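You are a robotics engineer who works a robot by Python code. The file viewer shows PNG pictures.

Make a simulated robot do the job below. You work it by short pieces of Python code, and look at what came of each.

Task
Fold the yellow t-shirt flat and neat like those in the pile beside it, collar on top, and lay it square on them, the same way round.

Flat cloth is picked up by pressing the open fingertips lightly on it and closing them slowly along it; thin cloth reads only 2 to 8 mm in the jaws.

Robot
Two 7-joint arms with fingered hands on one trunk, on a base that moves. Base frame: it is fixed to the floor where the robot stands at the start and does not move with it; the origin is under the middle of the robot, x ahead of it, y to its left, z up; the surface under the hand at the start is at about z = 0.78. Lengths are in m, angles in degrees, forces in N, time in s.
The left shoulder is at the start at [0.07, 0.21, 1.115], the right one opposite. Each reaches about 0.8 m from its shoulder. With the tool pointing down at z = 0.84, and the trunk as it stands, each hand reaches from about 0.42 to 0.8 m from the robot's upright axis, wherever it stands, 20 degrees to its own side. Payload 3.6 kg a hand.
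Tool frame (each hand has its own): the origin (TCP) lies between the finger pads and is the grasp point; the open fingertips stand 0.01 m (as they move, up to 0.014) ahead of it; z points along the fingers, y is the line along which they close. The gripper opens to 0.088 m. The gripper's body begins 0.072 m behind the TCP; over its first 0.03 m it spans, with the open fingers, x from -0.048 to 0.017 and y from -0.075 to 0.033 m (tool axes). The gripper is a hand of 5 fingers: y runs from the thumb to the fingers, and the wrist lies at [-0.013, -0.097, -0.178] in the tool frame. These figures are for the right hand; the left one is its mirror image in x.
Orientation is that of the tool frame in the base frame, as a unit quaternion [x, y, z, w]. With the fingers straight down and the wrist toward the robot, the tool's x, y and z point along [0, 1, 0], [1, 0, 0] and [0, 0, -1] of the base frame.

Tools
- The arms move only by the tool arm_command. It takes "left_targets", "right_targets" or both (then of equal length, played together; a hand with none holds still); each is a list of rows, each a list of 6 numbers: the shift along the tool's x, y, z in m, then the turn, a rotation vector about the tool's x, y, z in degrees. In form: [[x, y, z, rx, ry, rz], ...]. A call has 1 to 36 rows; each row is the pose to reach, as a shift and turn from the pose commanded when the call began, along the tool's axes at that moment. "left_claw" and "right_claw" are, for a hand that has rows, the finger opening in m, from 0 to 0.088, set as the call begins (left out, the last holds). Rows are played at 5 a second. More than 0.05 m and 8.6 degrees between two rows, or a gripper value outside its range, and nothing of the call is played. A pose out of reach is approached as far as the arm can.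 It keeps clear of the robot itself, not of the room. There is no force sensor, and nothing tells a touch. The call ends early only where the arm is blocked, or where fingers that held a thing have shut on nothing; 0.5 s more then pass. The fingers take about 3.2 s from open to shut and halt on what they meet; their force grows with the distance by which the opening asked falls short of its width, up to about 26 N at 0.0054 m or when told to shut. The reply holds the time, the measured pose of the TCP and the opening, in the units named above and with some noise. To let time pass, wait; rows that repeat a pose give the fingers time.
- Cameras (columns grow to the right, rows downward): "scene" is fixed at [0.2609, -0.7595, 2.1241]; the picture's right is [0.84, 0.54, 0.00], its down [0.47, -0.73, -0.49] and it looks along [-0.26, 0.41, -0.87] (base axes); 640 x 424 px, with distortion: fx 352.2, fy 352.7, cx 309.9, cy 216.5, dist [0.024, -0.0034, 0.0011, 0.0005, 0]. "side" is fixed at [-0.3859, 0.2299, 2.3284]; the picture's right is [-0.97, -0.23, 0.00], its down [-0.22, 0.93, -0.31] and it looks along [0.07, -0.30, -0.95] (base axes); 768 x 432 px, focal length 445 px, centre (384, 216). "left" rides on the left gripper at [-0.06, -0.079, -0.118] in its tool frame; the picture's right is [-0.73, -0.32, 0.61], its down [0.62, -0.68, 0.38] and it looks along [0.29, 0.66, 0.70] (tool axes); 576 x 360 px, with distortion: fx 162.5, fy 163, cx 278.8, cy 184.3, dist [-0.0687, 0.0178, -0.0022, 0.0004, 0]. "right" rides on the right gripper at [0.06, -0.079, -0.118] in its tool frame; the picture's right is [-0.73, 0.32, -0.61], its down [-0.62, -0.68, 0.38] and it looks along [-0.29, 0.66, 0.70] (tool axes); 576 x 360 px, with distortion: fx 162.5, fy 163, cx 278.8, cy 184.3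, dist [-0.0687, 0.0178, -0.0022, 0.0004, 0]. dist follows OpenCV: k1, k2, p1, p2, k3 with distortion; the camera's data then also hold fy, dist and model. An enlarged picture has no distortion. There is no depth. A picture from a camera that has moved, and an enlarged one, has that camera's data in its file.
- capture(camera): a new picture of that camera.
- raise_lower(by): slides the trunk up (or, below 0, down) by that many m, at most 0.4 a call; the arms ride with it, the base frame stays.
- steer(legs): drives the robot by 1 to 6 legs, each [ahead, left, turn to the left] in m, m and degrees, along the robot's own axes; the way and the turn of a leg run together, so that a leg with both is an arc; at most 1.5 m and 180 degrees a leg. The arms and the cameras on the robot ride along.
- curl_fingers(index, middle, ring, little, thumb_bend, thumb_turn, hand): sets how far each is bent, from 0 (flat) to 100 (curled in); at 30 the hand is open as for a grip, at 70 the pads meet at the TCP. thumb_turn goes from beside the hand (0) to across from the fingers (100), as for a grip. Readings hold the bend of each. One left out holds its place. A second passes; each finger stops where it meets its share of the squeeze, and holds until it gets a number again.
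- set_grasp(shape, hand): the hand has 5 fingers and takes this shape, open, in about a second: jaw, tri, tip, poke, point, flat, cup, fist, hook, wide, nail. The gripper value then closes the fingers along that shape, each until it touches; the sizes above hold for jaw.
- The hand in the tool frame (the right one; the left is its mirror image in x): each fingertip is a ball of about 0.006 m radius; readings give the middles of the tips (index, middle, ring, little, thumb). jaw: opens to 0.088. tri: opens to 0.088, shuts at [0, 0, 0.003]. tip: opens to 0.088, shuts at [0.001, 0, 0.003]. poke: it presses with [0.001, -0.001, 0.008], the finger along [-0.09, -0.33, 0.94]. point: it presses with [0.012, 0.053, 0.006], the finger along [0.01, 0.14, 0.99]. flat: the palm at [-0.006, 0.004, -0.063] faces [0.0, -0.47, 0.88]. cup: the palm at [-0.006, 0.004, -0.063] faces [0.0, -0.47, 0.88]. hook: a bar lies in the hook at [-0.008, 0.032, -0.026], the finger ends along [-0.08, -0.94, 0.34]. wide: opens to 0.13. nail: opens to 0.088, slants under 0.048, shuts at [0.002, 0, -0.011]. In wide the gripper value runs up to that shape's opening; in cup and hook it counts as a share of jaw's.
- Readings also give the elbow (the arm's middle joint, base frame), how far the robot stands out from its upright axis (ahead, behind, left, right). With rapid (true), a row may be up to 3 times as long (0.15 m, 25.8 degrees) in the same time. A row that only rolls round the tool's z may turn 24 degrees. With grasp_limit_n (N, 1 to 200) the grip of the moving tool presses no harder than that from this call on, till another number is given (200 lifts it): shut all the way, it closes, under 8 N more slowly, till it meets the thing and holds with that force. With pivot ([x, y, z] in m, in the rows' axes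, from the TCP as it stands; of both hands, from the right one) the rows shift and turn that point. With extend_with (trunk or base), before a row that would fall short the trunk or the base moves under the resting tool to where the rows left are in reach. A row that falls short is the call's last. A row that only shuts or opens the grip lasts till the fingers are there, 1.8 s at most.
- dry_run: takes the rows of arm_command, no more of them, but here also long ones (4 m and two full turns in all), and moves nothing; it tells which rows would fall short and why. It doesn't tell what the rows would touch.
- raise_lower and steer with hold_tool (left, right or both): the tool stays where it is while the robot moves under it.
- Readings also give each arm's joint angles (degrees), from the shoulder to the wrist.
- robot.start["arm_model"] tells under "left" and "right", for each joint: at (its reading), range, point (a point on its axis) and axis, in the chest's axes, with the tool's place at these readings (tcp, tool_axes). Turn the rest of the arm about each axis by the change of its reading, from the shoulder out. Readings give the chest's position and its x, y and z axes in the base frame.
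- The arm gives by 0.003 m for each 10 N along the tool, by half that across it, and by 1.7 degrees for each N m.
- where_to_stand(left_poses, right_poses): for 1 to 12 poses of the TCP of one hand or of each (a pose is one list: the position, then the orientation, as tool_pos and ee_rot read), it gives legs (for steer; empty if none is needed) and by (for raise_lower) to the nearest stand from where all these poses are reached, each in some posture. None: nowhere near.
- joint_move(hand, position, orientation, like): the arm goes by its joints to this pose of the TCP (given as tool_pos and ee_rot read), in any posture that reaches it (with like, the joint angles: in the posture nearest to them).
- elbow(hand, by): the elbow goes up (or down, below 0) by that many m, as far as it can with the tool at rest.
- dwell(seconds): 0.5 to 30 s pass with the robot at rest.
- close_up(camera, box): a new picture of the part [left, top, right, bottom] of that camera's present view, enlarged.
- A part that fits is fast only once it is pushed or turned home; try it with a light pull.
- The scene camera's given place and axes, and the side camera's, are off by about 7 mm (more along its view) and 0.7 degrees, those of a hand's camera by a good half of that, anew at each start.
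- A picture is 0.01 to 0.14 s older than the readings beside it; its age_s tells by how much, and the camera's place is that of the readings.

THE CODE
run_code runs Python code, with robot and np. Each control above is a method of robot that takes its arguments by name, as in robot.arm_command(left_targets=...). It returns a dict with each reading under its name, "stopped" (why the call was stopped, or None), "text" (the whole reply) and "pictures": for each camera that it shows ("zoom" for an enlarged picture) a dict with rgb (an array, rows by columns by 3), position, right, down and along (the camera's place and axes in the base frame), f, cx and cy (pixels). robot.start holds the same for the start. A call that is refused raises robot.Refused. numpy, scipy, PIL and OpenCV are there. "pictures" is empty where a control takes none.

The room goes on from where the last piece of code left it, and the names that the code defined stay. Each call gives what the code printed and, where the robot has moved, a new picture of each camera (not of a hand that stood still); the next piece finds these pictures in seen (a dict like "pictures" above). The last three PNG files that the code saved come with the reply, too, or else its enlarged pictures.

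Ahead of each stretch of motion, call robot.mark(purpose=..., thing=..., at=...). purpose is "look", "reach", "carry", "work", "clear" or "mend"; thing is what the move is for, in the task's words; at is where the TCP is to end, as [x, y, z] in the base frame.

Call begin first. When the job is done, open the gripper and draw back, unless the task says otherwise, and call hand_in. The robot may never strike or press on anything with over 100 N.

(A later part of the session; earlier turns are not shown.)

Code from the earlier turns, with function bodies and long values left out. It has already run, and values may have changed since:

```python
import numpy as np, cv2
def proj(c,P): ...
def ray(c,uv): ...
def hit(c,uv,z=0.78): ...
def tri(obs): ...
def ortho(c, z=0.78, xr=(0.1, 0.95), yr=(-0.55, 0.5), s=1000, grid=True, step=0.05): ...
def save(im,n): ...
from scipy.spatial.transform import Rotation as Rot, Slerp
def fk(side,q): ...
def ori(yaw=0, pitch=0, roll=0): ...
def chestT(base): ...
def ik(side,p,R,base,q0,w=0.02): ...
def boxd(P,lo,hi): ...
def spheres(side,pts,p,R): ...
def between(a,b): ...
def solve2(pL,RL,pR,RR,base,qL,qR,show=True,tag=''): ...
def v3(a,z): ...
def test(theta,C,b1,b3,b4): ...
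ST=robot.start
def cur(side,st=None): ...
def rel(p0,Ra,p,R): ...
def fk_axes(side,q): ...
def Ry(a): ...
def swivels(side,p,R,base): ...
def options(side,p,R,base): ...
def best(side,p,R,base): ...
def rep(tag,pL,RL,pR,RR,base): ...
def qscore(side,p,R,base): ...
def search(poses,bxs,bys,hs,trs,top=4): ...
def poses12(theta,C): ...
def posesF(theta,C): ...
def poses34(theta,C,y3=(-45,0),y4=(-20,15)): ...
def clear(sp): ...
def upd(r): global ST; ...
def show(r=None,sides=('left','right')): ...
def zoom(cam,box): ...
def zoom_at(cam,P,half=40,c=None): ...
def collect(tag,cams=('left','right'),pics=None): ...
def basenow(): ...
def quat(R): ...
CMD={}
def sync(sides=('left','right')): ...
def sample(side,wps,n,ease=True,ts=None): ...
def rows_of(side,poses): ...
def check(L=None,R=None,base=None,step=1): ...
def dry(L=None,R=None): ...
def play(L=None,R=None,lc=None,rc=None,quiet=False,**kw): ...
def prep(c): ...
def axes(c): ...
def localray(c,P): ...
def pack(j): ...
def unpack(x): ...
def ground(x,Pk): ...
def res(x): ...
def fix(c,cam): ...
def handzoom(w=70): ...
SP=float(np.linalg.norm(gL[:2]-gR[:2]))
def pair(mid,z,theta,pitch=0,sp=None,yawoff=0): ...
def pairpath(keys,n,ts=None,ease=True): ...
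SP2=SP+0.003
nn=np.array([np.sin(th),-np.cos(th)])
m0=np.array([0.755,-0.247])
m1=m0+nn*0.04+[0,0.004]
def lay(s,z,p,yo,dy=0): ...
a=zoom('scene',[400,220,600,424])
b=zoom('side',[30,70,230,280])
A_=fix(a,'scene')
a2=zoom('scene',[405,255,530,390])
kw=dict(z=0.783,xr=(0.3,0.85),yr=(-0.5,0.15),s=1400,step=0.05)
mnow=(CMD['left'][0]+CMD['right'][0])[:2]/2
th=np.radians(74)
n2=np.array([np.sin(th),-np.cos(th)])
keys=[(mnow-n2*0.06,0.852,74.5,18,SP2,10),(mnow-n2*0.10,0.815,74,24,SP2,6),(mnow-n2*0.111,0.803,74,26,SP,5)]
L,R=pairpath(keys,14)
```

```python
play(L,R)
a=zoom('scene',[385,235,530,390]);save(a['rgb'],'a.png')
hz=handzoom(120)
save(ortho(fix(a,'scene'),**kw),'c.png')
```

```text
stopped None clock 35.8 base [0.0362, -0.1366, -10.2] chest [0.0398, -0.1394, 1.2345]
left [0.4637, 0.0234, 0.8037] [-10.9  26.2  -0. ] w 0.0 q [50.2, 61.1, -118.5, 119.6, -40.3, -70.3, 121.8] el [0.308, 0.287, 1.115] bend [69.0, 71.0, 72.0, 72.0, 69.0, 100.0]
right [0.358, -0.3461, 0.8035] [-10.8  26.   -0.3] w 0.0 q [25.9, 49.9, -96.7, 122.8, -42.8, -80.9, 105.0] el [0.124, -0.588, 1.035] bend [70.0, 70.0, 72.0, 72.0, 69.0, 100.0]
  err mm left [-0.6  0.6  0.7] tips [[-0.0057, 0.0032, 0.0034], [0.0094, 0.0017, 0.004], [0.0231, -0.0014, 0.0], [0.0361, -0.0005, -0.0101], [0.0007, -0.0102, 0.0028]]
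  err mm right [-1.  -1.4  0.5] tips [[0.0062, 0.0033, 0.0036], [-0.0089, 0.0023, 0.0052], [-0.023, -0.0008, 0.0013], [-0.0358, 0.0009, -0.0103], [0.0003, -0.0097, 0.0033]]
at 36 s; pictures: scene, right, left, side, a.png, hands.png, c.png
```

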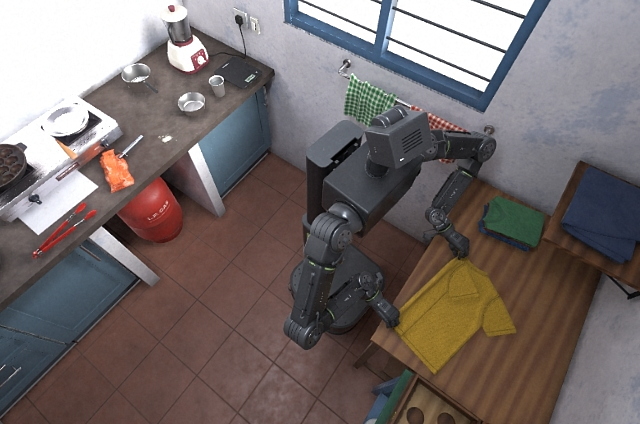

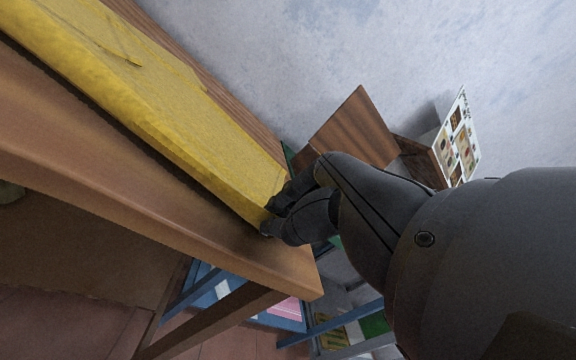

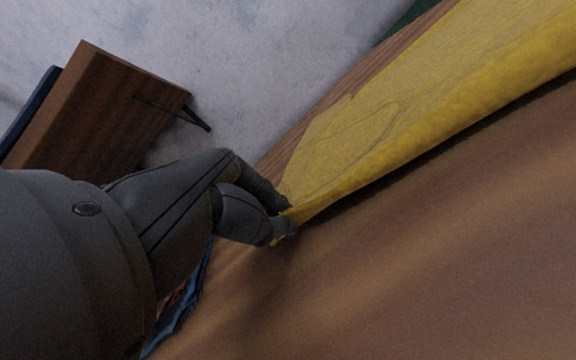

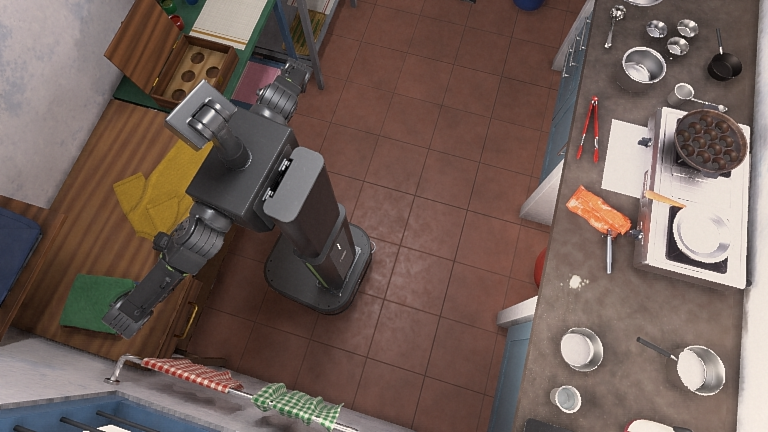

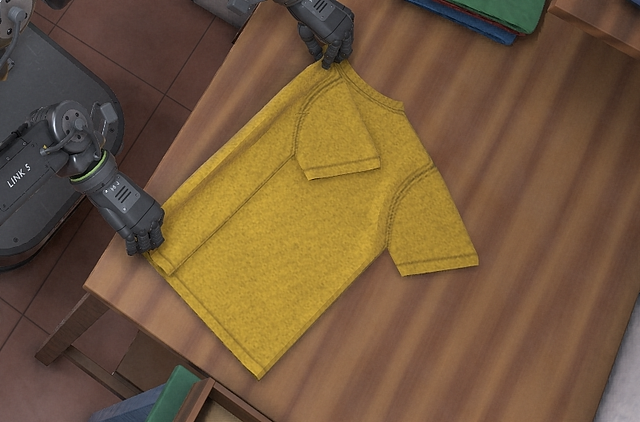

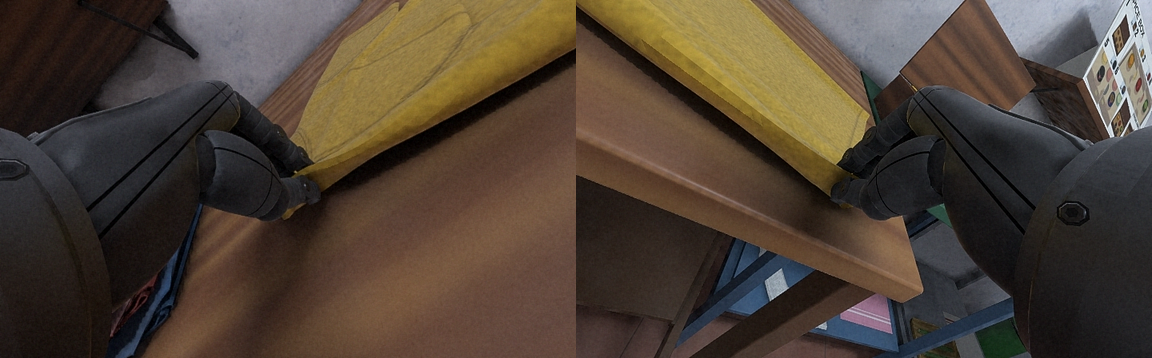

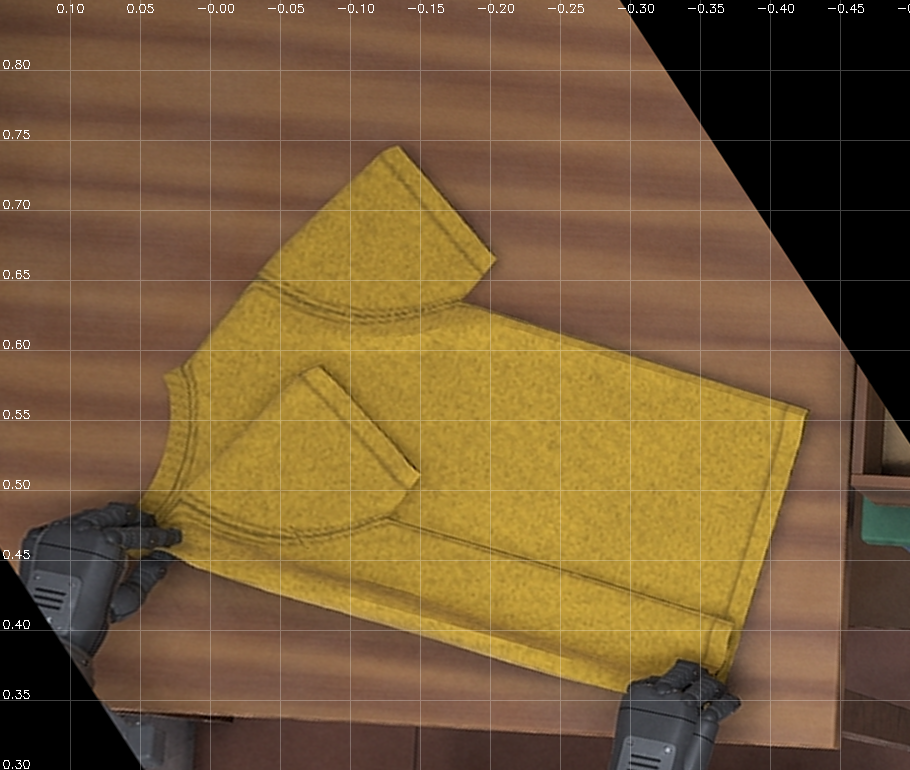

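```python
mnow=(CMD['left'][0]+CMD['right'][0])[:2]/2
keys=[(mnow-n2*0.008,0.822,74,24,SP,5),(mnow-n2*0.004,0.86,74,18,SP,5)]
L,R=pairpath(keys,6)
L=[CMD['left']]*5+L;R=[CMD['right']]*5+R
check(L[4:],R[4:]);dry(L,R)
robot.mark(purpose='clear',thing='yellow t-shirt (first fold)',at=[float(x) for x in L[-1][0]])
play(L,R,lc=0.036,rc=0.036)
a=zoom('scene',[385,235,530,390]);save(a['rgb'],'a.png')
hz=handzoom(120)
save(ortho(fix(a,'scene'),**kw),'c.png')
```

```text
left 0-135/j25/r18 0-132/j23/r15 0-132/j20/r11 0-129/j18/r8 0-129/j15/r6 0-126/j13/r5 0-126/j11/r5
right 0-72/j22/t74 0-69/j20/t81 0-66/j17/t91 0-66/j14/t103 0-63/j11/t115 0-63/j9/t126 0-63/j7/t134
DRY: every row is in reach
stopped None clock 39.4 base [0.0362, -0.1366, -10.2] chest [0.0396, -0.1394, 1.2348]
left [0.4596, 0.0249, 0.8606] [-11.   18.1   0.2] w 0.0359 q [59.9, 69.5, -116.9, 133.2, -22.5, -66.1, 108.4] el [0.297, 0.311, 1.1569] bend [54.0, 53.0, 54.0, 53.0, 53.0, 100.0]
right [0.3542, -0.3455, 0.8604] [-10.8  18.1  -0. ] w 0.0362 q [17.1, 53.8, -77.4, 137.2, -28.0, -80.8, 87.3] el [0.095, -0.597, 1.042] bend [54.0, 54.0, 53.0, 54.0, 54.0, 100.0]
  err mm left [-0.9  1.   0.6] tips [[-0.0045, 0.0235, 0.0033], [0.0101, 0.0247, 0.0045], [0.0228, 0.0235, 0.0012], [0.0361, 0.0263, -0.01], [-0.0005, -0.025, 0.0019]]
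  err mm right [-0.9 -1.9  0.4] tips [[0.0046, 0.0241, 0.004], [-0.0092, 0.0242, 0.0033], [-0.023, 0.0243, 0.0012], [-0.0348, 0.0264, -0.0099], [0.0002, -0.0254, 0.0029]]
at 39 s; pictures: scene, right, left, side, a.png, hands.png, c.png
```

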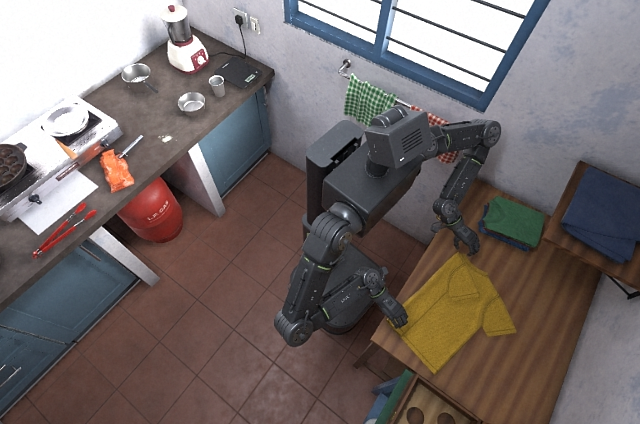

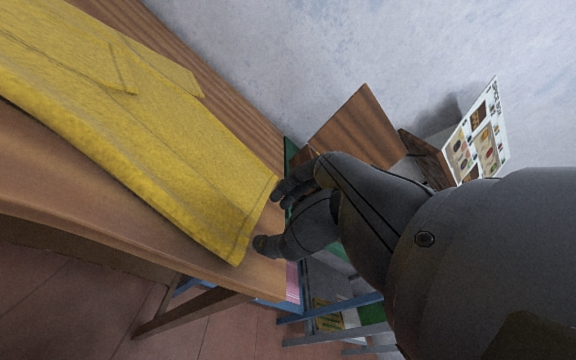

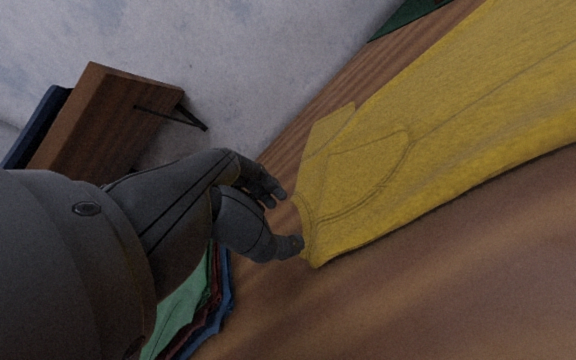

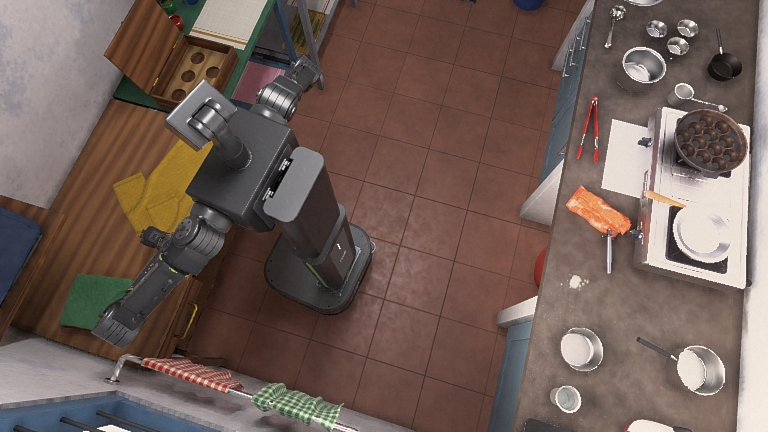

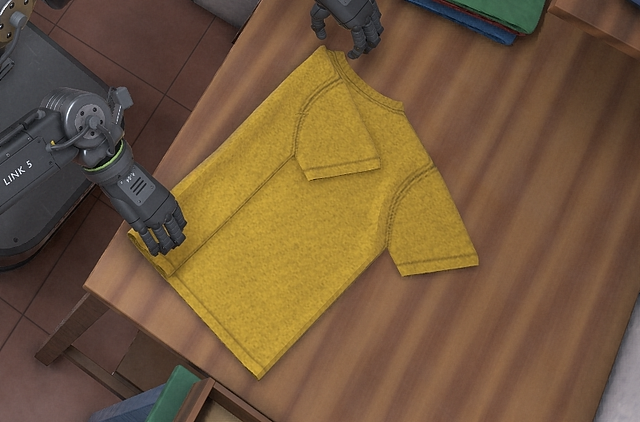

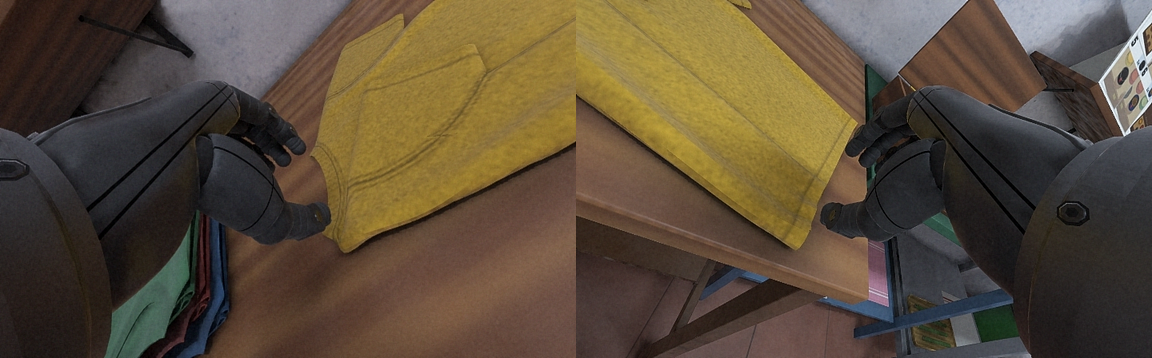

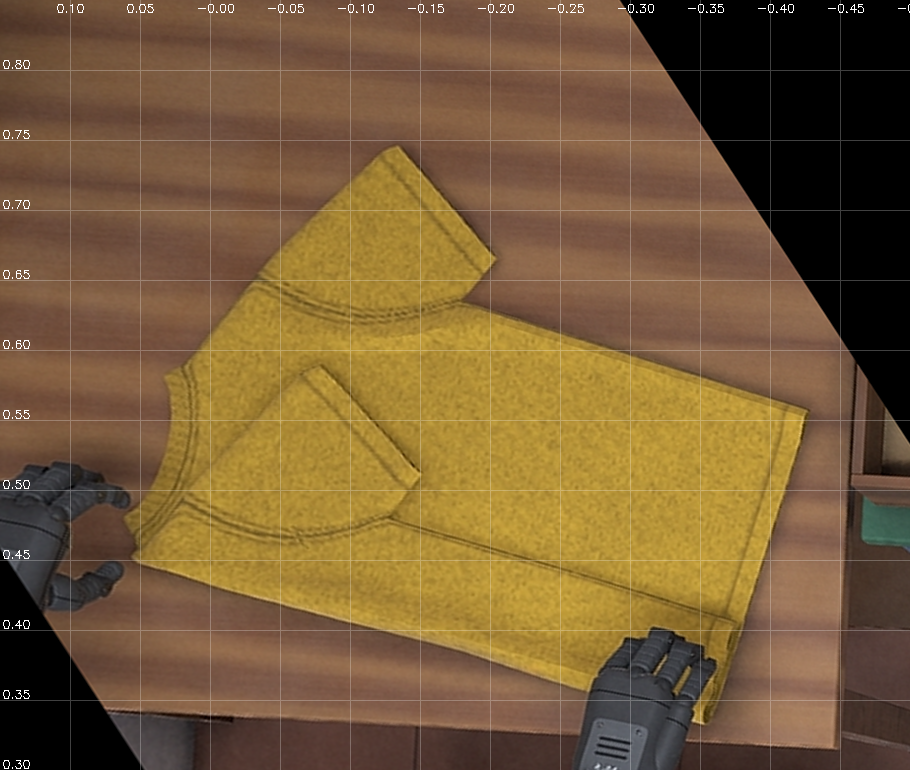

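```python
O2=np.array([0.449,0.054]);th=np.radians(74.3);d2=np.array([np.cos(th),np.sin(th)]);n2=np.array([np.sin(th),-np.cos(th)])
def st(s,t,z=None): 
    p=O2+s*n2+t*d2
    return p if z is None else v3(p,z)
def tost(p): q=np.array(p)[:2]-O2; return np.array([q@n2,q@d2])
def udir(a): return np.array([np.cos(np.radians(a)),np.sin(np.radians(a))])
yL,yR=-10,-62
tipL=np.array([0.746,-0.134]);corR=np.array([0.556,-0.427])
gL=v3(tipL-udir(yL)*(0.013+0.026)+udir(yL+90)*(-0.002),0.789);gR=v3(corR-udir(yR)*(0.011+0.023)+udir(yR+90)*(0.002),0.7885)
print(gL,gR,tost(gL),tost(gR))
L=sample('left',[(v3((CMD['left'][0][:2]+gL[:2])/2,0.865),ori(-10,10)),(gL+[-0.004,0.002,0.03],ori(yL,2))],12)
R=sample('right',[(v3((CMD['right'][0][:2]+gR[:2])/2,0.86),ori(-35,10)),(gR+[-0.003,0.002,0.03],ori(yR,1))],12)
check(L,R);dry(L,R)
```

```text
[ 0.7072 -0.1292  0.789 ] [ 0.5418 -0.396   0.7885] [ 0.2982 -0.1065] [ 0.2111 -0.4081]
left 0-123/j13/r10 0-123/j15/r19 0-126/j18/r30 0-126/j19/r46 0-129/j22/r63 0-132/j25/r83 0-135/j28/s96 0-138/j31/s80 0-138/j34/s70 0-141/j36/s63 0-141/j39/s61 0-141/j40/s63
right 0-57/j9/t134 0-48/j10/l130 0-36/j13/l116 0-24/j11/l102 0-12/j6/l88 0-132/j1/l77 123-135/j3/l66 120-135/j6/l57 117-138/j7/l49 111-138/j8/l43 111-138/j10/l37 108-138/j11/l34
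DRY: right hand would fall short: row 9, 10, 11, 12 (row 9: the arm would meet the robot's body; short by 0.014 m and 4.0 degrees; another posture of the arm reaches the last pose; with extend_with the robot looks for a place from which the rows are in reach)
at 39 s; pictures: scene, side
```

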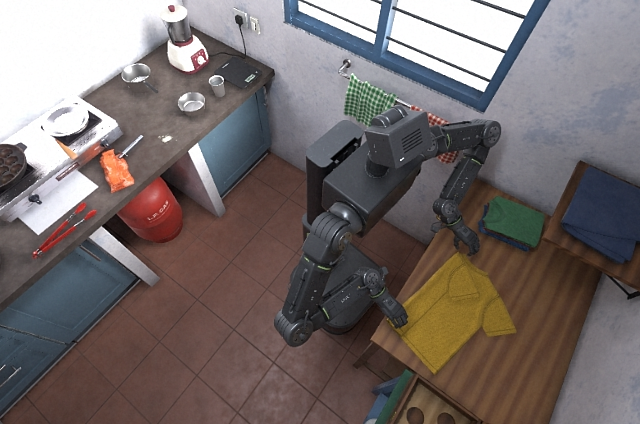

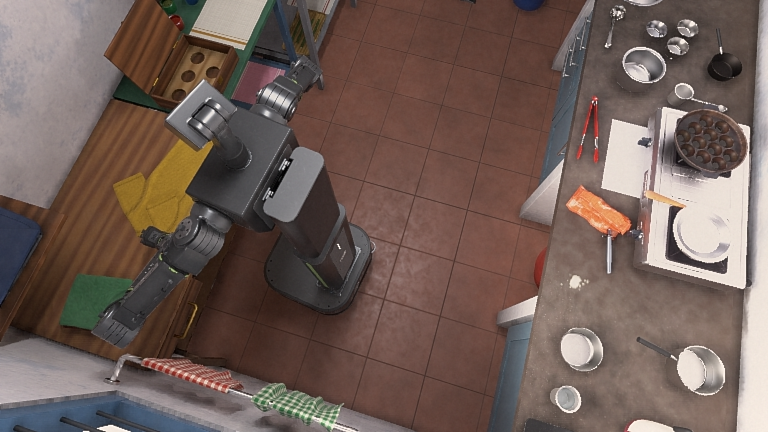

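```python
def tilt(Rm,ang,dvec): return Rot.from_rotvec(-np.radians(ang)*v3(dvec,0)).as_matrix()@Rm
for y_ in (-16,-25,-35,-45):
    g=v3(corR-udir(y_)*0.034,0.7885)
    print(y_); check(None,[(g+[0,0,0.03],ori(y_)),(g,ori(y_)),(st(0.18,-0.41,0.82),tilt(ori(y_),15,d2)),(st(0.14,-0.41,0.805),tilt(ori(y_),25,d2)),(st(0.10,-0.41,0.83),tilt(ori(y_),25,d2))])
    gg=(g+[0,0,0.03],ori(y_))
    R=sample('right',[(v3((CMD['right'][0][:2]+g[:2])/2,0.86),ori(-12,12)),gg,(g,ori(y_)),(st(0.18,-0.41,0.82),tilt(ori(y_),15,d2)),(st(0.14,-0.41,0.805),tilt(ori(y_),25,d2)),(st(0.10,-0.41,0.83),tilt(ori(y_),25,d2))],30,ease=False)
    dry(None,R)
```

```text
-16
right 0-135/j28/l6 0-135/j30/l5 0-132/j26/l39 0-111/j35/l55 0-81/j25/l83
DRY: every row is in reach
-25
right 0-135/j22/l11 0-135/j24/l10 0-132/j24/l38 0-84/j34/l56 0-60/j25/l84
DRY: every row is in reach
-35
right 0-135/j18/l17 0-135/j19/l16 0-132/j20/l39 0-60/j29/l57 0-42/j25/l85
DRY: every row is in reach
-45
right 0-138/j15/l22 0-138/j16/l21 0-135/j13/l39 0-42/j23/l58 0-27/j17/l87
DRY: every row is in reach
at 39 s; pictures: scene, side
```

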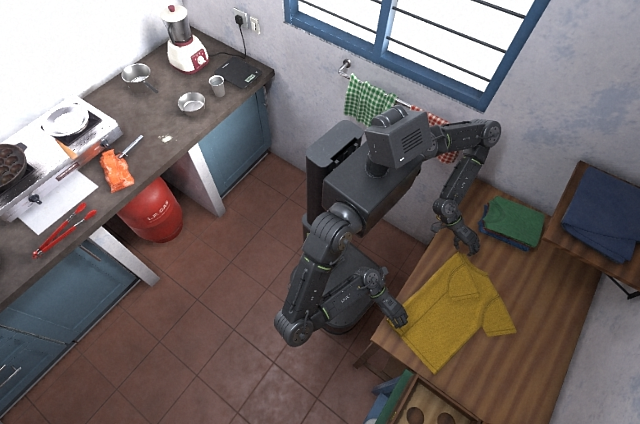

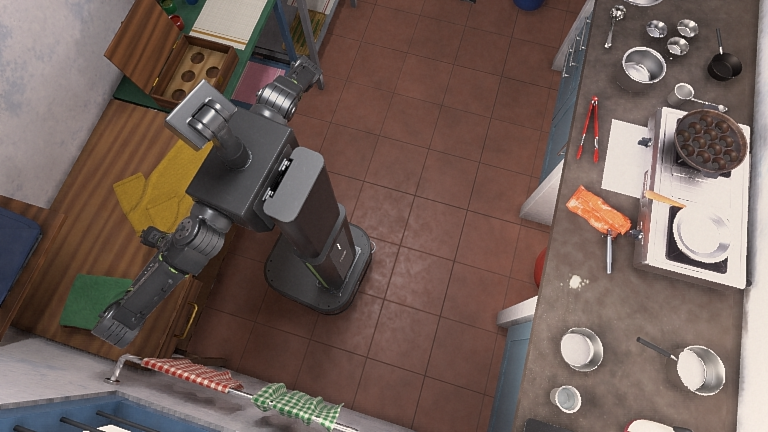

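```python
yR=-45
gR=v3(st(0.226,-0.421)-udir(yR)*0.023+udir(yR+90)*0.002,0.7885)
L=sample('left',[(v3((CMD['left'][0][:2]+gL[:2])/2,0.865),ori(-10,10)),(gL+[-0.004,0.002,0.03],ori(yL,2))],13)
R=sample('right',[(v3((CMD['right'][0][:2]+gR[:2])/2,0.86),ori(-14,12)),(gR+[-0.003,0.002,0.03],ori(yR,1))],13)
dry(L,R)
robot.mark(purpose='reach',thing='yellow t-shirt (far sleeve tip and hem corner)',at=[float(x) for x in gL])
play(L,R,lc=0.04,rc=0.034)
def tipsw(side,r=None):
    r=r or ST; p,Rm=cur(side,r); return p+np.array(r[side+'_fingertips'])@Rm.T
def ortho_mark(c,cam,centre,z=0.784,half=0.07,s=4000,marks=()):
    xr=(centre[0]-half,centre[0]+half);yr=(centre[1]-half,centre[1]+half)
    im=ortho(fix(c,cam),z,xr,yr,s,True,0.02)
    for m in marks: cv2.circle(im,(int((yr[1]-m[1])*s),int((xr[1]-m[0])*s)),int(0.006*s),(255,0,255),1)
    return im
def plantips(side,p,Rm): return p+np.array(ST[side+'_fingertips'])[[0,1,2,4]]@Rm.T
hz=handzoom(90)
save(np.hstack([ortho_mark(hz[0],'left',gL,marks=plantips('left',gL,ori(yL))),ortho_mark(hz[1],'right',gR,marks=plantips('right',gR,ori(yR)))]),'c.png')
```

```text
DRY: every row is in reach
stopped None clock 42.6 base [0.0362, -0.1366, -10.2] chest [0.0422, -0.1404, 1.2348]
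left [0.703, -0.1272, 0.8199] [-10.1   1.8  -0. ] w 0.0394 q [73.3, 22.3, -109.1, 64.3, 41.8, -40.0, 75.1] el [0.434, 0.096, 1.141] bend [52.0, 51.0, 52.0, 52.0, 53.0, 100.0]
right [0.5347, -0.3939, 0.8192] [-45.    0.8   0.1] w 0.0346 q [63.7, 33.2, -98.7, 94.0, 27.5, -81.0, 111.9] el [0.284, -0.543, 1.111] bend [55.0, 54.0, 55.0, 55.0, 55.0, 100.0]
  err mm left [-0.2 -0.   0.9] tips [[-0.004, 0.0258, 0.0026], [0.0103, 0.0255, 0.004], [0.0222, 0.0257, 0.0004], [0.036, 0.0282, -0.0098], [0.0003, -0.0266, 0.0023]]
  err mm right [-0.1 -1.1  0.7] tips [[0.0053, 0.022, 0.003], [-0.0093, 0.0232, 0.0032], [-0.0229, 0.0231, -0.0007], [-0.0353, 0.025, -0.0094], [0.0005, -0.0248, 0.0032]]
at 43 s; pictures: scene, right, left, side, hands.png, c.png
```

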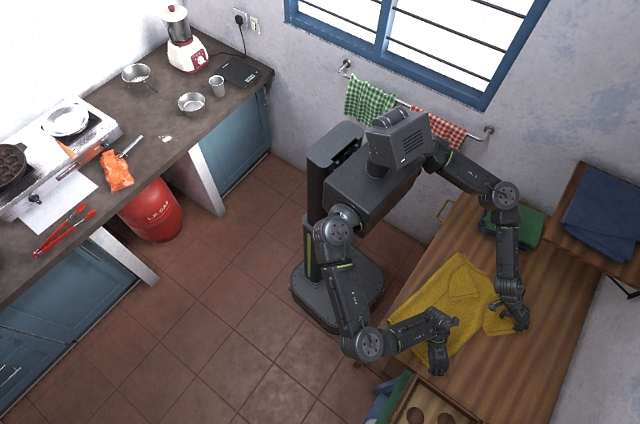

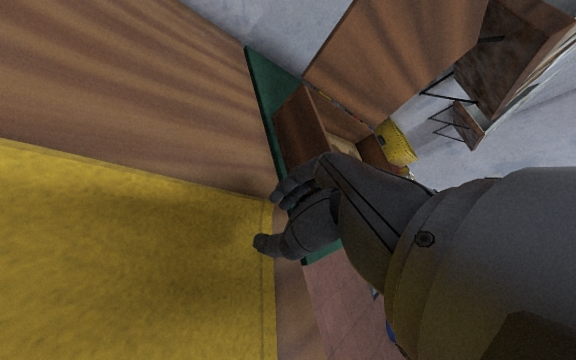

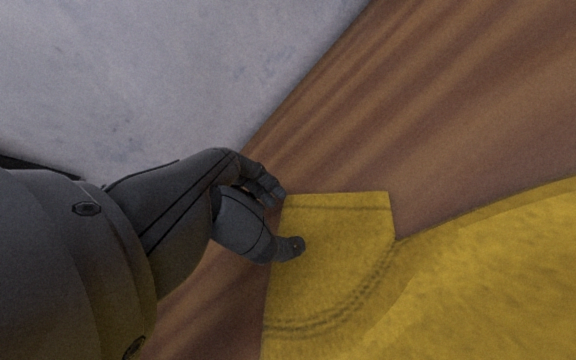

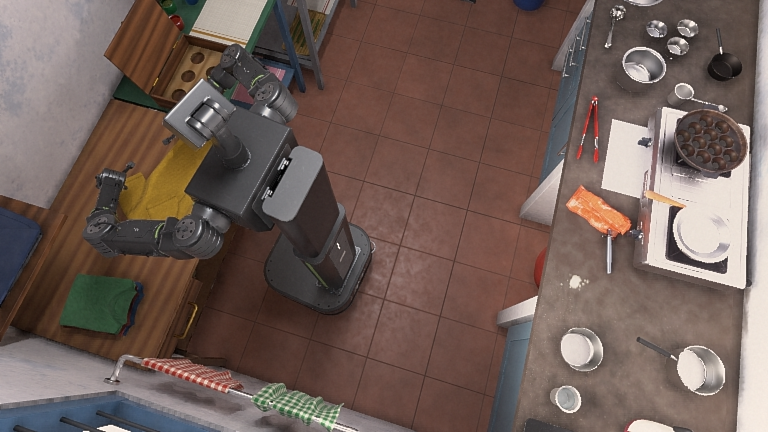

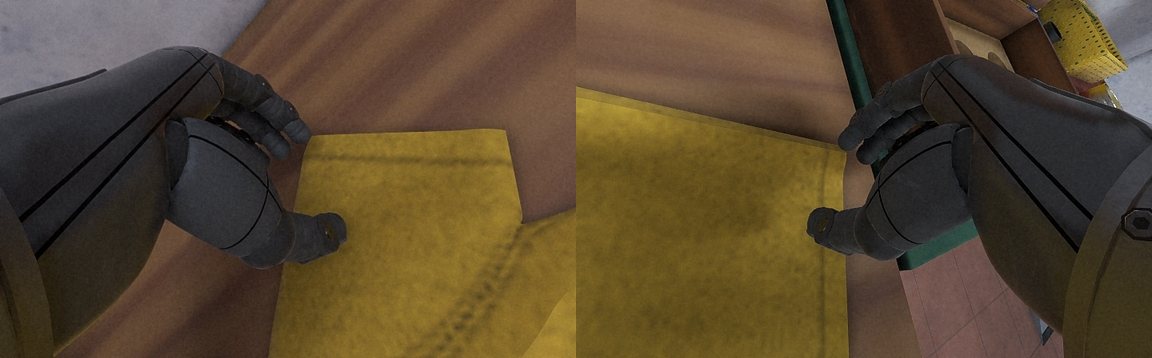

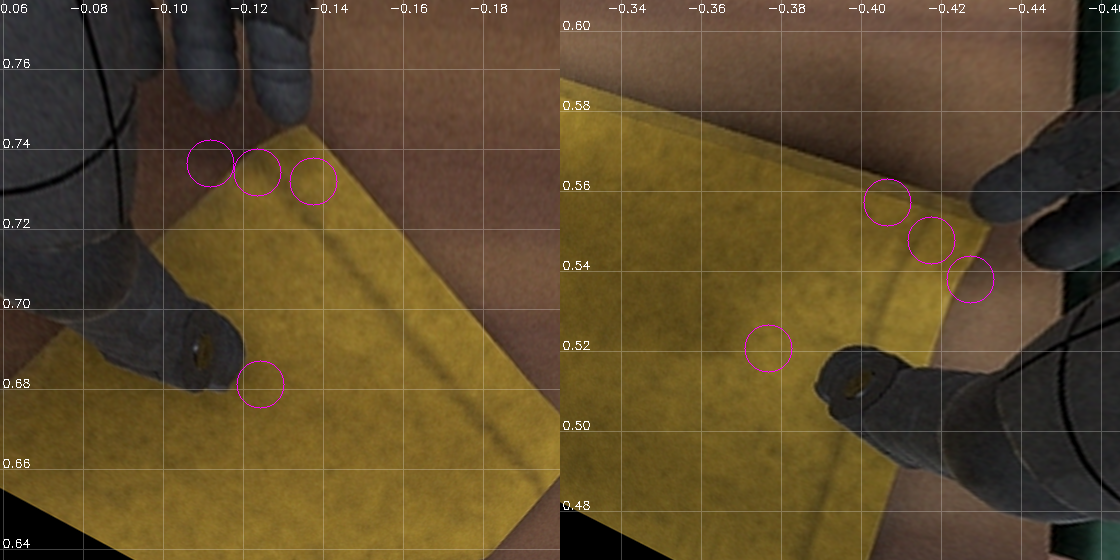

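```python
gL=gL+[0,-0.0015,0.0003];gR=gR+[-0.001,0,0]
RL=ori(yL,0.7);RR=ori(yR,0.3)
L=sample('left',[(gL+[0,0,0.01],RL),(gL,RL)],5,ts=[0,0.5,1]);R=sample('right',[(gR+[0,0,0.01],RR),(gR,RR)],5,ts=[0,0.5,1])
play(L,R)
def closing(g,Rm,yaw,shift,nmove,n): return [(g-v3(udir(yaw),0)*shift*min(1,(i+1)/nmove),Rm) for i in range(n)]
play(closing(gL,RL,yL,0.014,7,8),closing(gR,RR,yR,0.012,6,8),lc=0.0,rc=0.0)
hz=handzoom(90)
a=zoom('scene',[385,235,530,390]);save(a['rgb'],'a.png')
```

```text
stopped None clock 44.2 base [0.0362, -0.1366, -10.2] chest [0.041, -0.1402, 1.2344]
left [0.7072, -0.1306, 0.7916] [-10.1   1.1   0. ] w 0.0397 q [69.8, 18.0, -109.0, 54.9, 44.3, -36.0, 71.6] el [0.43, 0.074, 1.122] bend [52.0, 51.0, 52.0, 52.0, 52.0, 100.0]
right [0.5362, -0.396, 0.7904] [-45.    0.3   0. ] w 0.0346 q [63.8, 31.0, -103.1, 88.7, 27.9, -75.9, 114.2] el [0.289, -0.533, 1.106] bend [55.0, 54.0, 55.0, 55.0, 55.0, 100.0]
  err mm left [-0.   0.1  2.3] tips [[-0.004, 0.0258, 0.0026], [0.0103, 0.0255, 0.004], [0.0222, 0.0257, 0.0004], [0.036, 0.0282, -0.0098], [0.0003, -0.0266, 0.0023]]
  err mm right [-0.6 -1.2  1.9] tips [[0.0053, 0.022, 0.003], [-0.0093, 0.0232, 0.0032], [-0.0229, 0.0231, -0.0007], [-0.0353, 0.025, -0.0094], [-0.0002, -0.0231, 0.003]]
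stopped None clock 46.4 base [0.0363, -0.1366, -10.2] chest [0.0406, -0.1398, 1.2343]
left [0.693, -0.1287, 0.792] [-10.1   1.   -0.1] w 0.0 q [69.8, 20.5, -108.7, 60.8, 40.3, -38.4, 75.6] el [0.429, 0.0881, 1.123] bend [71.0, 71.0, 72.0, 72.0, 69.0, 100.0]
right [0.5281, -0.3872, 0.7911] [-45.    0.4   0.1] w 0.0 q [63.3, 30.9, -103.1, 90.6, 27.1, -77.7, 115.5] el [0.289, -0.532, 1.104] bend [68.0, 71.0, 72.0, 72.0, 70.0, 100.0]
  err mm left [-0.5 -0.4  2.7] tips [[-0.0044, 0.0025, 0.0023], [0.0104, -0.0008, 0.0035], [0.0231, -0.0004, 0.0013], [0.036, -0.0003, -0.0101], [0.0008, -0.0089, 0.0025]]
  err mm right [-0.2 -0.9  2.6] tips [[0.0052, 0.0042, 0.004], [-0.0097, 0.002, 0.0038], [-0.0232, -0.0005, 0.0008], [-0.0352, 0.0, -0.0105], [-0.0002, -0.0043, 0.0037]]
at 48 s; pictures: scene, right, left, side, hands.png, a.png
```

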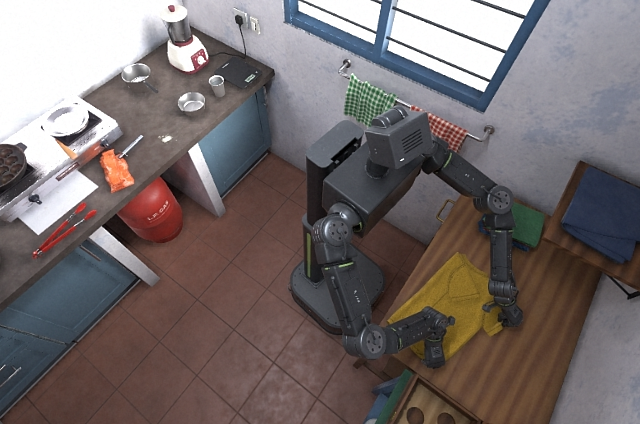

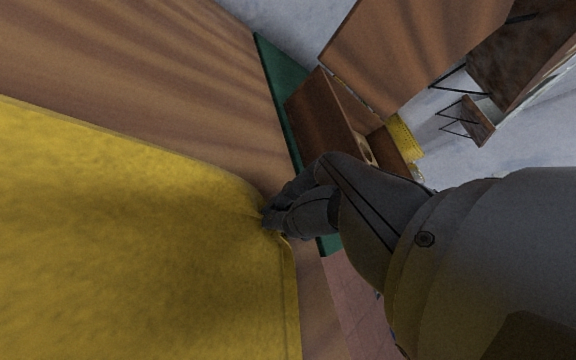

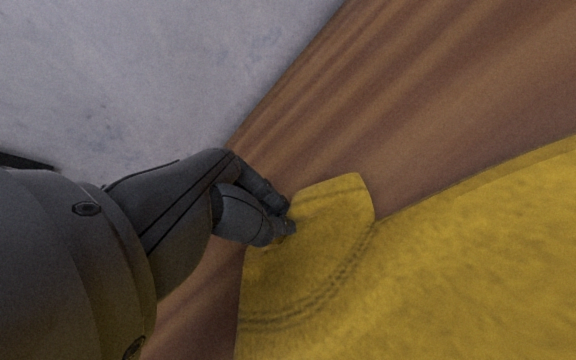

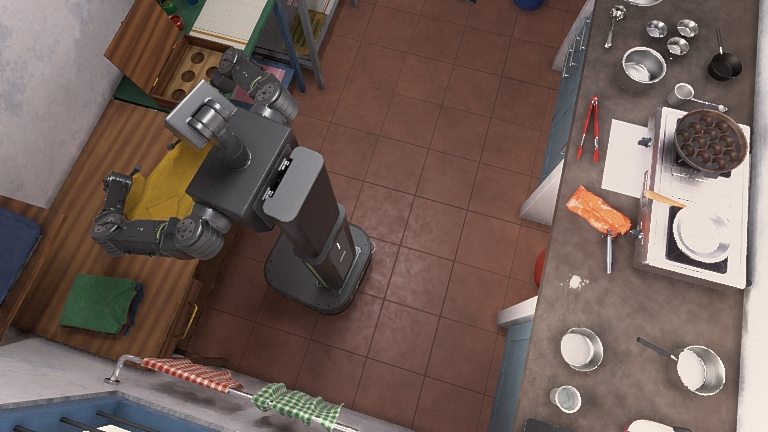

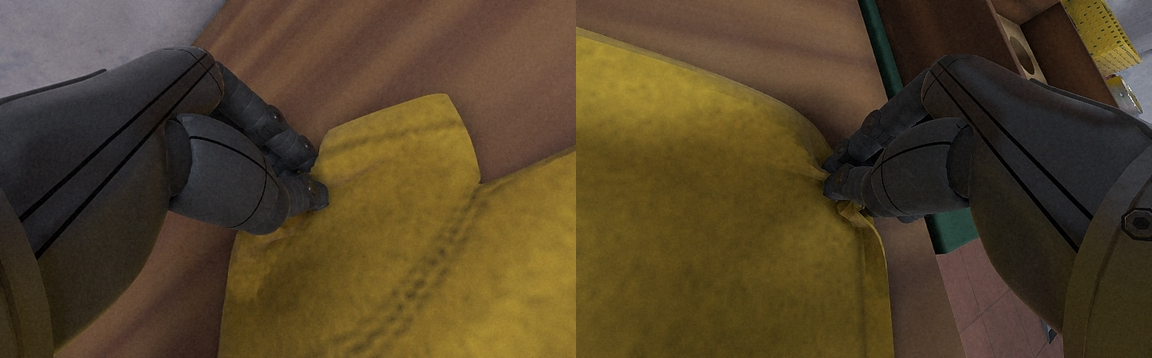

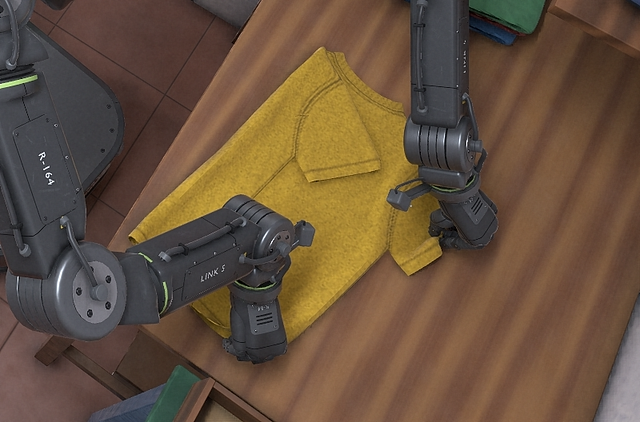

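```python
a=zoom('left',[235,180,331,250]);b=zoom('right',[222,185,318,255]);c=zoom('scene',[480,300,540,345]);d_=zoom('scene',[400,340,460,385])
save(np.hstack([a['rgb'],b['rgb']]),'a.png');save(np.hstack([c['rgb'],d_['rgb']]),'b.png')
```

```text
at 48 s; pictures: a.png, b.png
```

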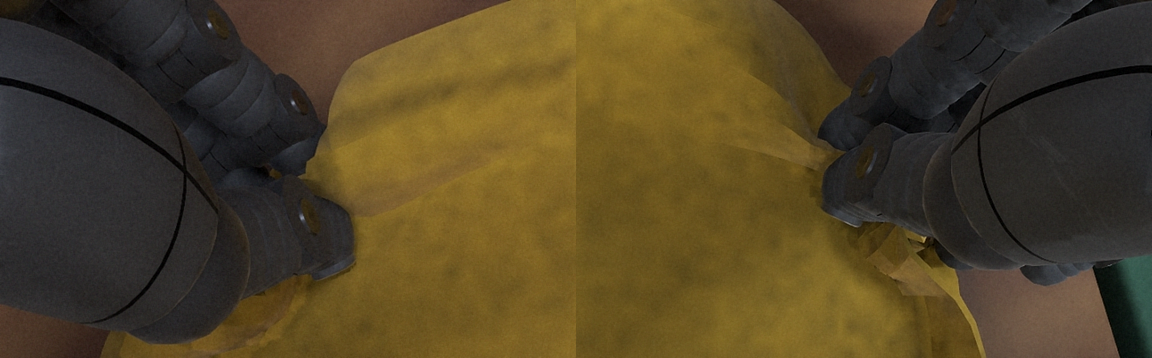

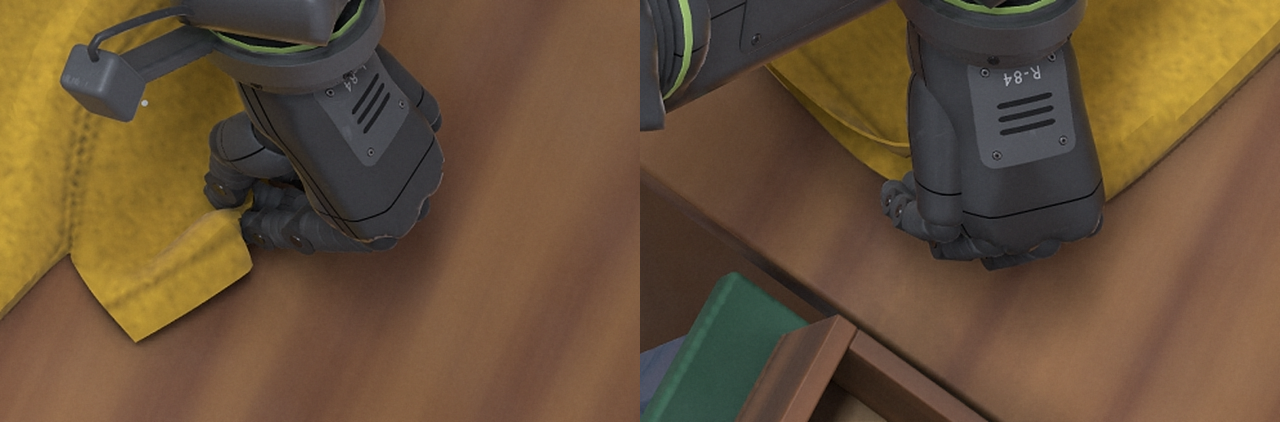

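```python
sL0=tost(CMD['left'][0]);sR0=tost(CMD['right'][0]);print(sL0,sR0)
RL0=CMD['left'][1];RR0=CMD['right'][1]
L=sample('left',[(st(sL0[0]-0.012,sL0[1],0.815),tilt(RL0,3,d2)),(st(0.235,sL0[1]+0.002,0.852),tilt(RL0,10,d2)),(st(0.18,sL0[1]+0.004,0.866),tilt(RL0,17,d2))],11,ts=[0,0.22,0.62,1])
R=sample('right',[(st(sR0[0]-0.003,sR0[1],0.801),tilt(RR0,3,d2)),(st(0.184,sR0[1]+0.001,0.815),tilt(RR0,10,d2)),(st(0.168,sR0[1]+0.002,0.82),tilt(RR0,17,d2))],11,ts=[0,0.22,0.62,1])
dry(L,R)
robot.mark(purpose='work',thing='yellow t-shirt (fold second side in)',at=[float(x) for x in st(0.097,-0.103,0.81)])
play(L,R)
hz=handzoom(110)
a=zoom('scene',[385,235,530,390]);save(a['rgb'],'a.png')
```

```text
[ 0.2847 -0.1093] [ 0.1955 -0.4024]
DRY: every row is in reach
stopped None clock 51.1 base [0.0362, -0.1366, -10.2] chest [0.0416, -0.1397, 1.2348]
left [0.5933, -0.0954, 0.8665] [-9.5 17.8 -2. ] w 0.0 q [67.9, 43.3, -106.8, 108.7, 1.1, -62.8, 103.2] el [0.395, 0.204, 1.136] bend [70.0, 71.0, 72.0, 72.0, 69.0, 100.0]
right [0.5021, -0.3777, 0.8208] [-46.1  15.1   8.4] w 0.0 q [87.1, 16.8, -143.2, 104.8, 27.2, -81.3, 159.7] el [0.35, -0.481, 1.196] bend [70.0, 71.0, 72.0, 72.0, 70.0, 100.0]
  err mm left [-0.5  0.7  0.5] tips [[-0.0044, 0.0025, 0.0023], [0.0084, 0.0009, 0.0044], [0.0235, -0.0025, -0.0003], [0.0349, 0.0007, -0.0094], [0.0008, -0.0089, 0.0025]]
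  err mm right [-0.3 -0.8  0.8] tips [[0.0064, 0.0022, 0.0043], [-0.009, 0.0001, 0.0044], [-0.0222, -0.0019, 0.0], [-0.0352, 0.0, -0.0105], [-0.0001, -0.0028, 0.0029]]
at 53 s; pictures: scene, right, left, side, hands.png, a.png
```

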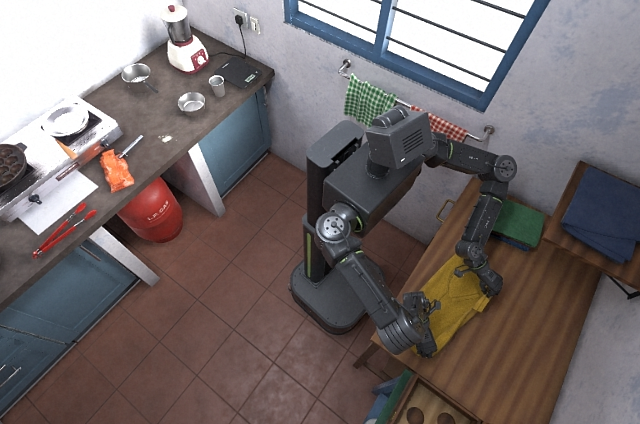

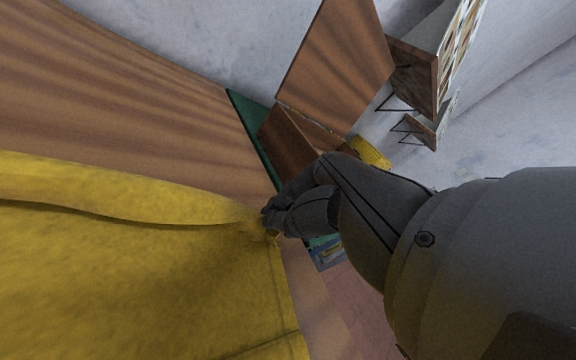

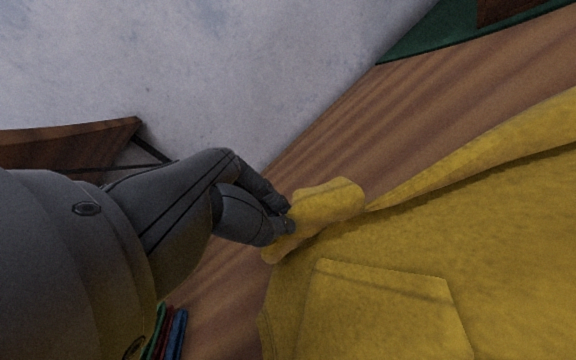

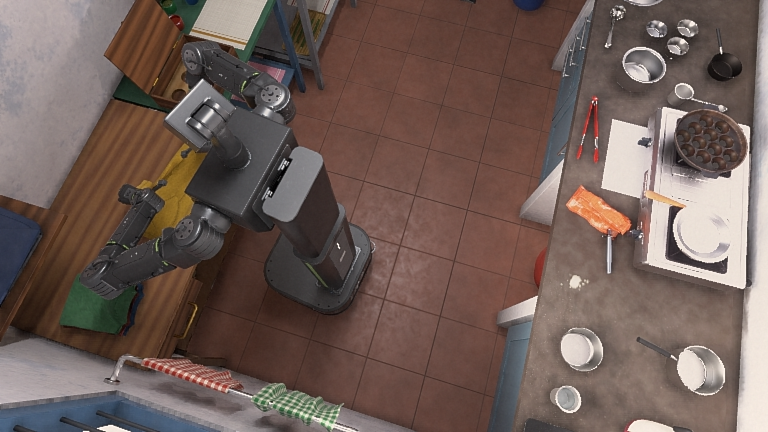

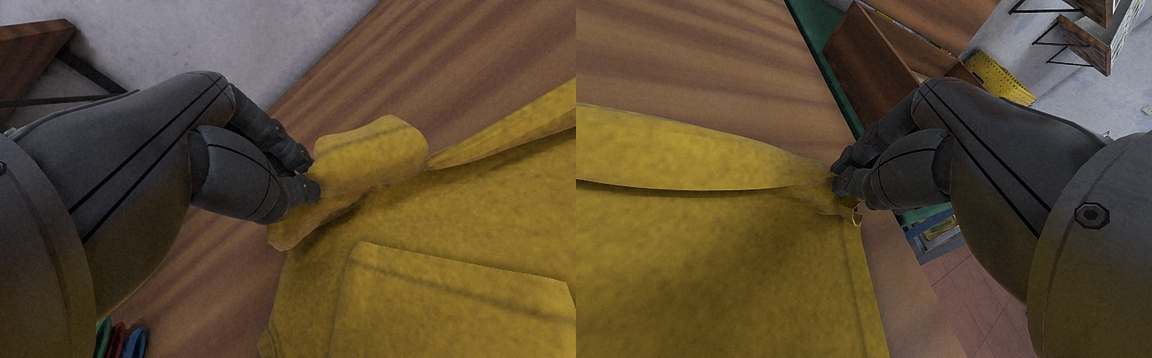

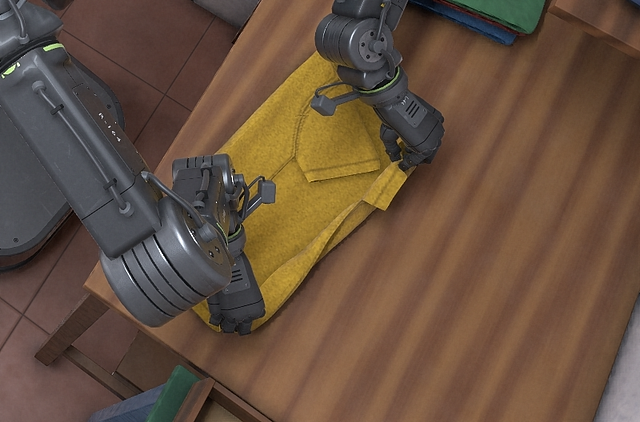

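```python
L=sample('left',[(st(0.135,-0.104,0.848),tilt(RL0,24,d2)),(st(0.094,-0.103,0.813),tilt(RL0,32,d2))],11)
for ang in (25,20,17):
    R=sample('right',[(st(0.152,-0.40,0.816),tilt(RR0,(17+ang)/2,d2)),(st(0.138,-0.40,0.804),tilt(RR0,ang,d2))],11); dry(L,R)
    R=sample('right',[(st(0.152,-0.40,0.816),tilt(ori(yR+7,0.3),(17+ang)/2,d2)),(st(0.138,-0.40,0.804),tilt(ori(yR+15,0.3),ang,d2))],11); dry(L,R)
```

```text
DRY: right hand would fall short: row 3, 4, 5, 6, 7, 8, 9, 10, 11 (row 3: joint 3, 6 at its end (1 is at the shoulder); short by 0.004 m and 1.0 degrees; another posture of the arm reaches the last pose; with extend_with the robot looks for a place from which the rows are in reach)
DRY: right hand would fall short: row 3, 4, 5, 6, 7, 8, 9, 10, 11 (row 3: joint 3, 6 at its end (1 is at the shoulder); short by 0.004 m and 1.0 degrees; another posture of the arm reaches the last pose; with extend_with the robot looks for a place from which the rows are in reach)
DRY: right hand would fall short: row 4, 5, 6, 7, 8, 9, 10, 11 (row 4: joint 3, 6 at its end (1 is at the shoulder); short by 0.004 m and 1.0 degrees; another posture of the arm reaches the last pose; with extend_with the robot looks for a place from which the rows are in reach)
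DRY: right hand would fall short: row 5, 6, 7, 8, 9, 10, 11 (row 5: joint 3, 6 at its end (1 is at the shoulder); short by 0.006 m and 2.0 degrees; another posture of the arm reaches the last pose; with extend_with the robot looks for a place from which the rows are in reach)
DRY: right hand would fall short: row 6, 7, 8, 9, 10, 11 (row 6: joint 3, 6 at its end (1 is at the shoulder); short by 0.005 m and 0.0 degrees; another posture of the arm reaches the last pose; with extend_with the robot looks for a place from which the rows are in reach)
DRY: every row is in reach
at 53 s; pictures: scene, side
```

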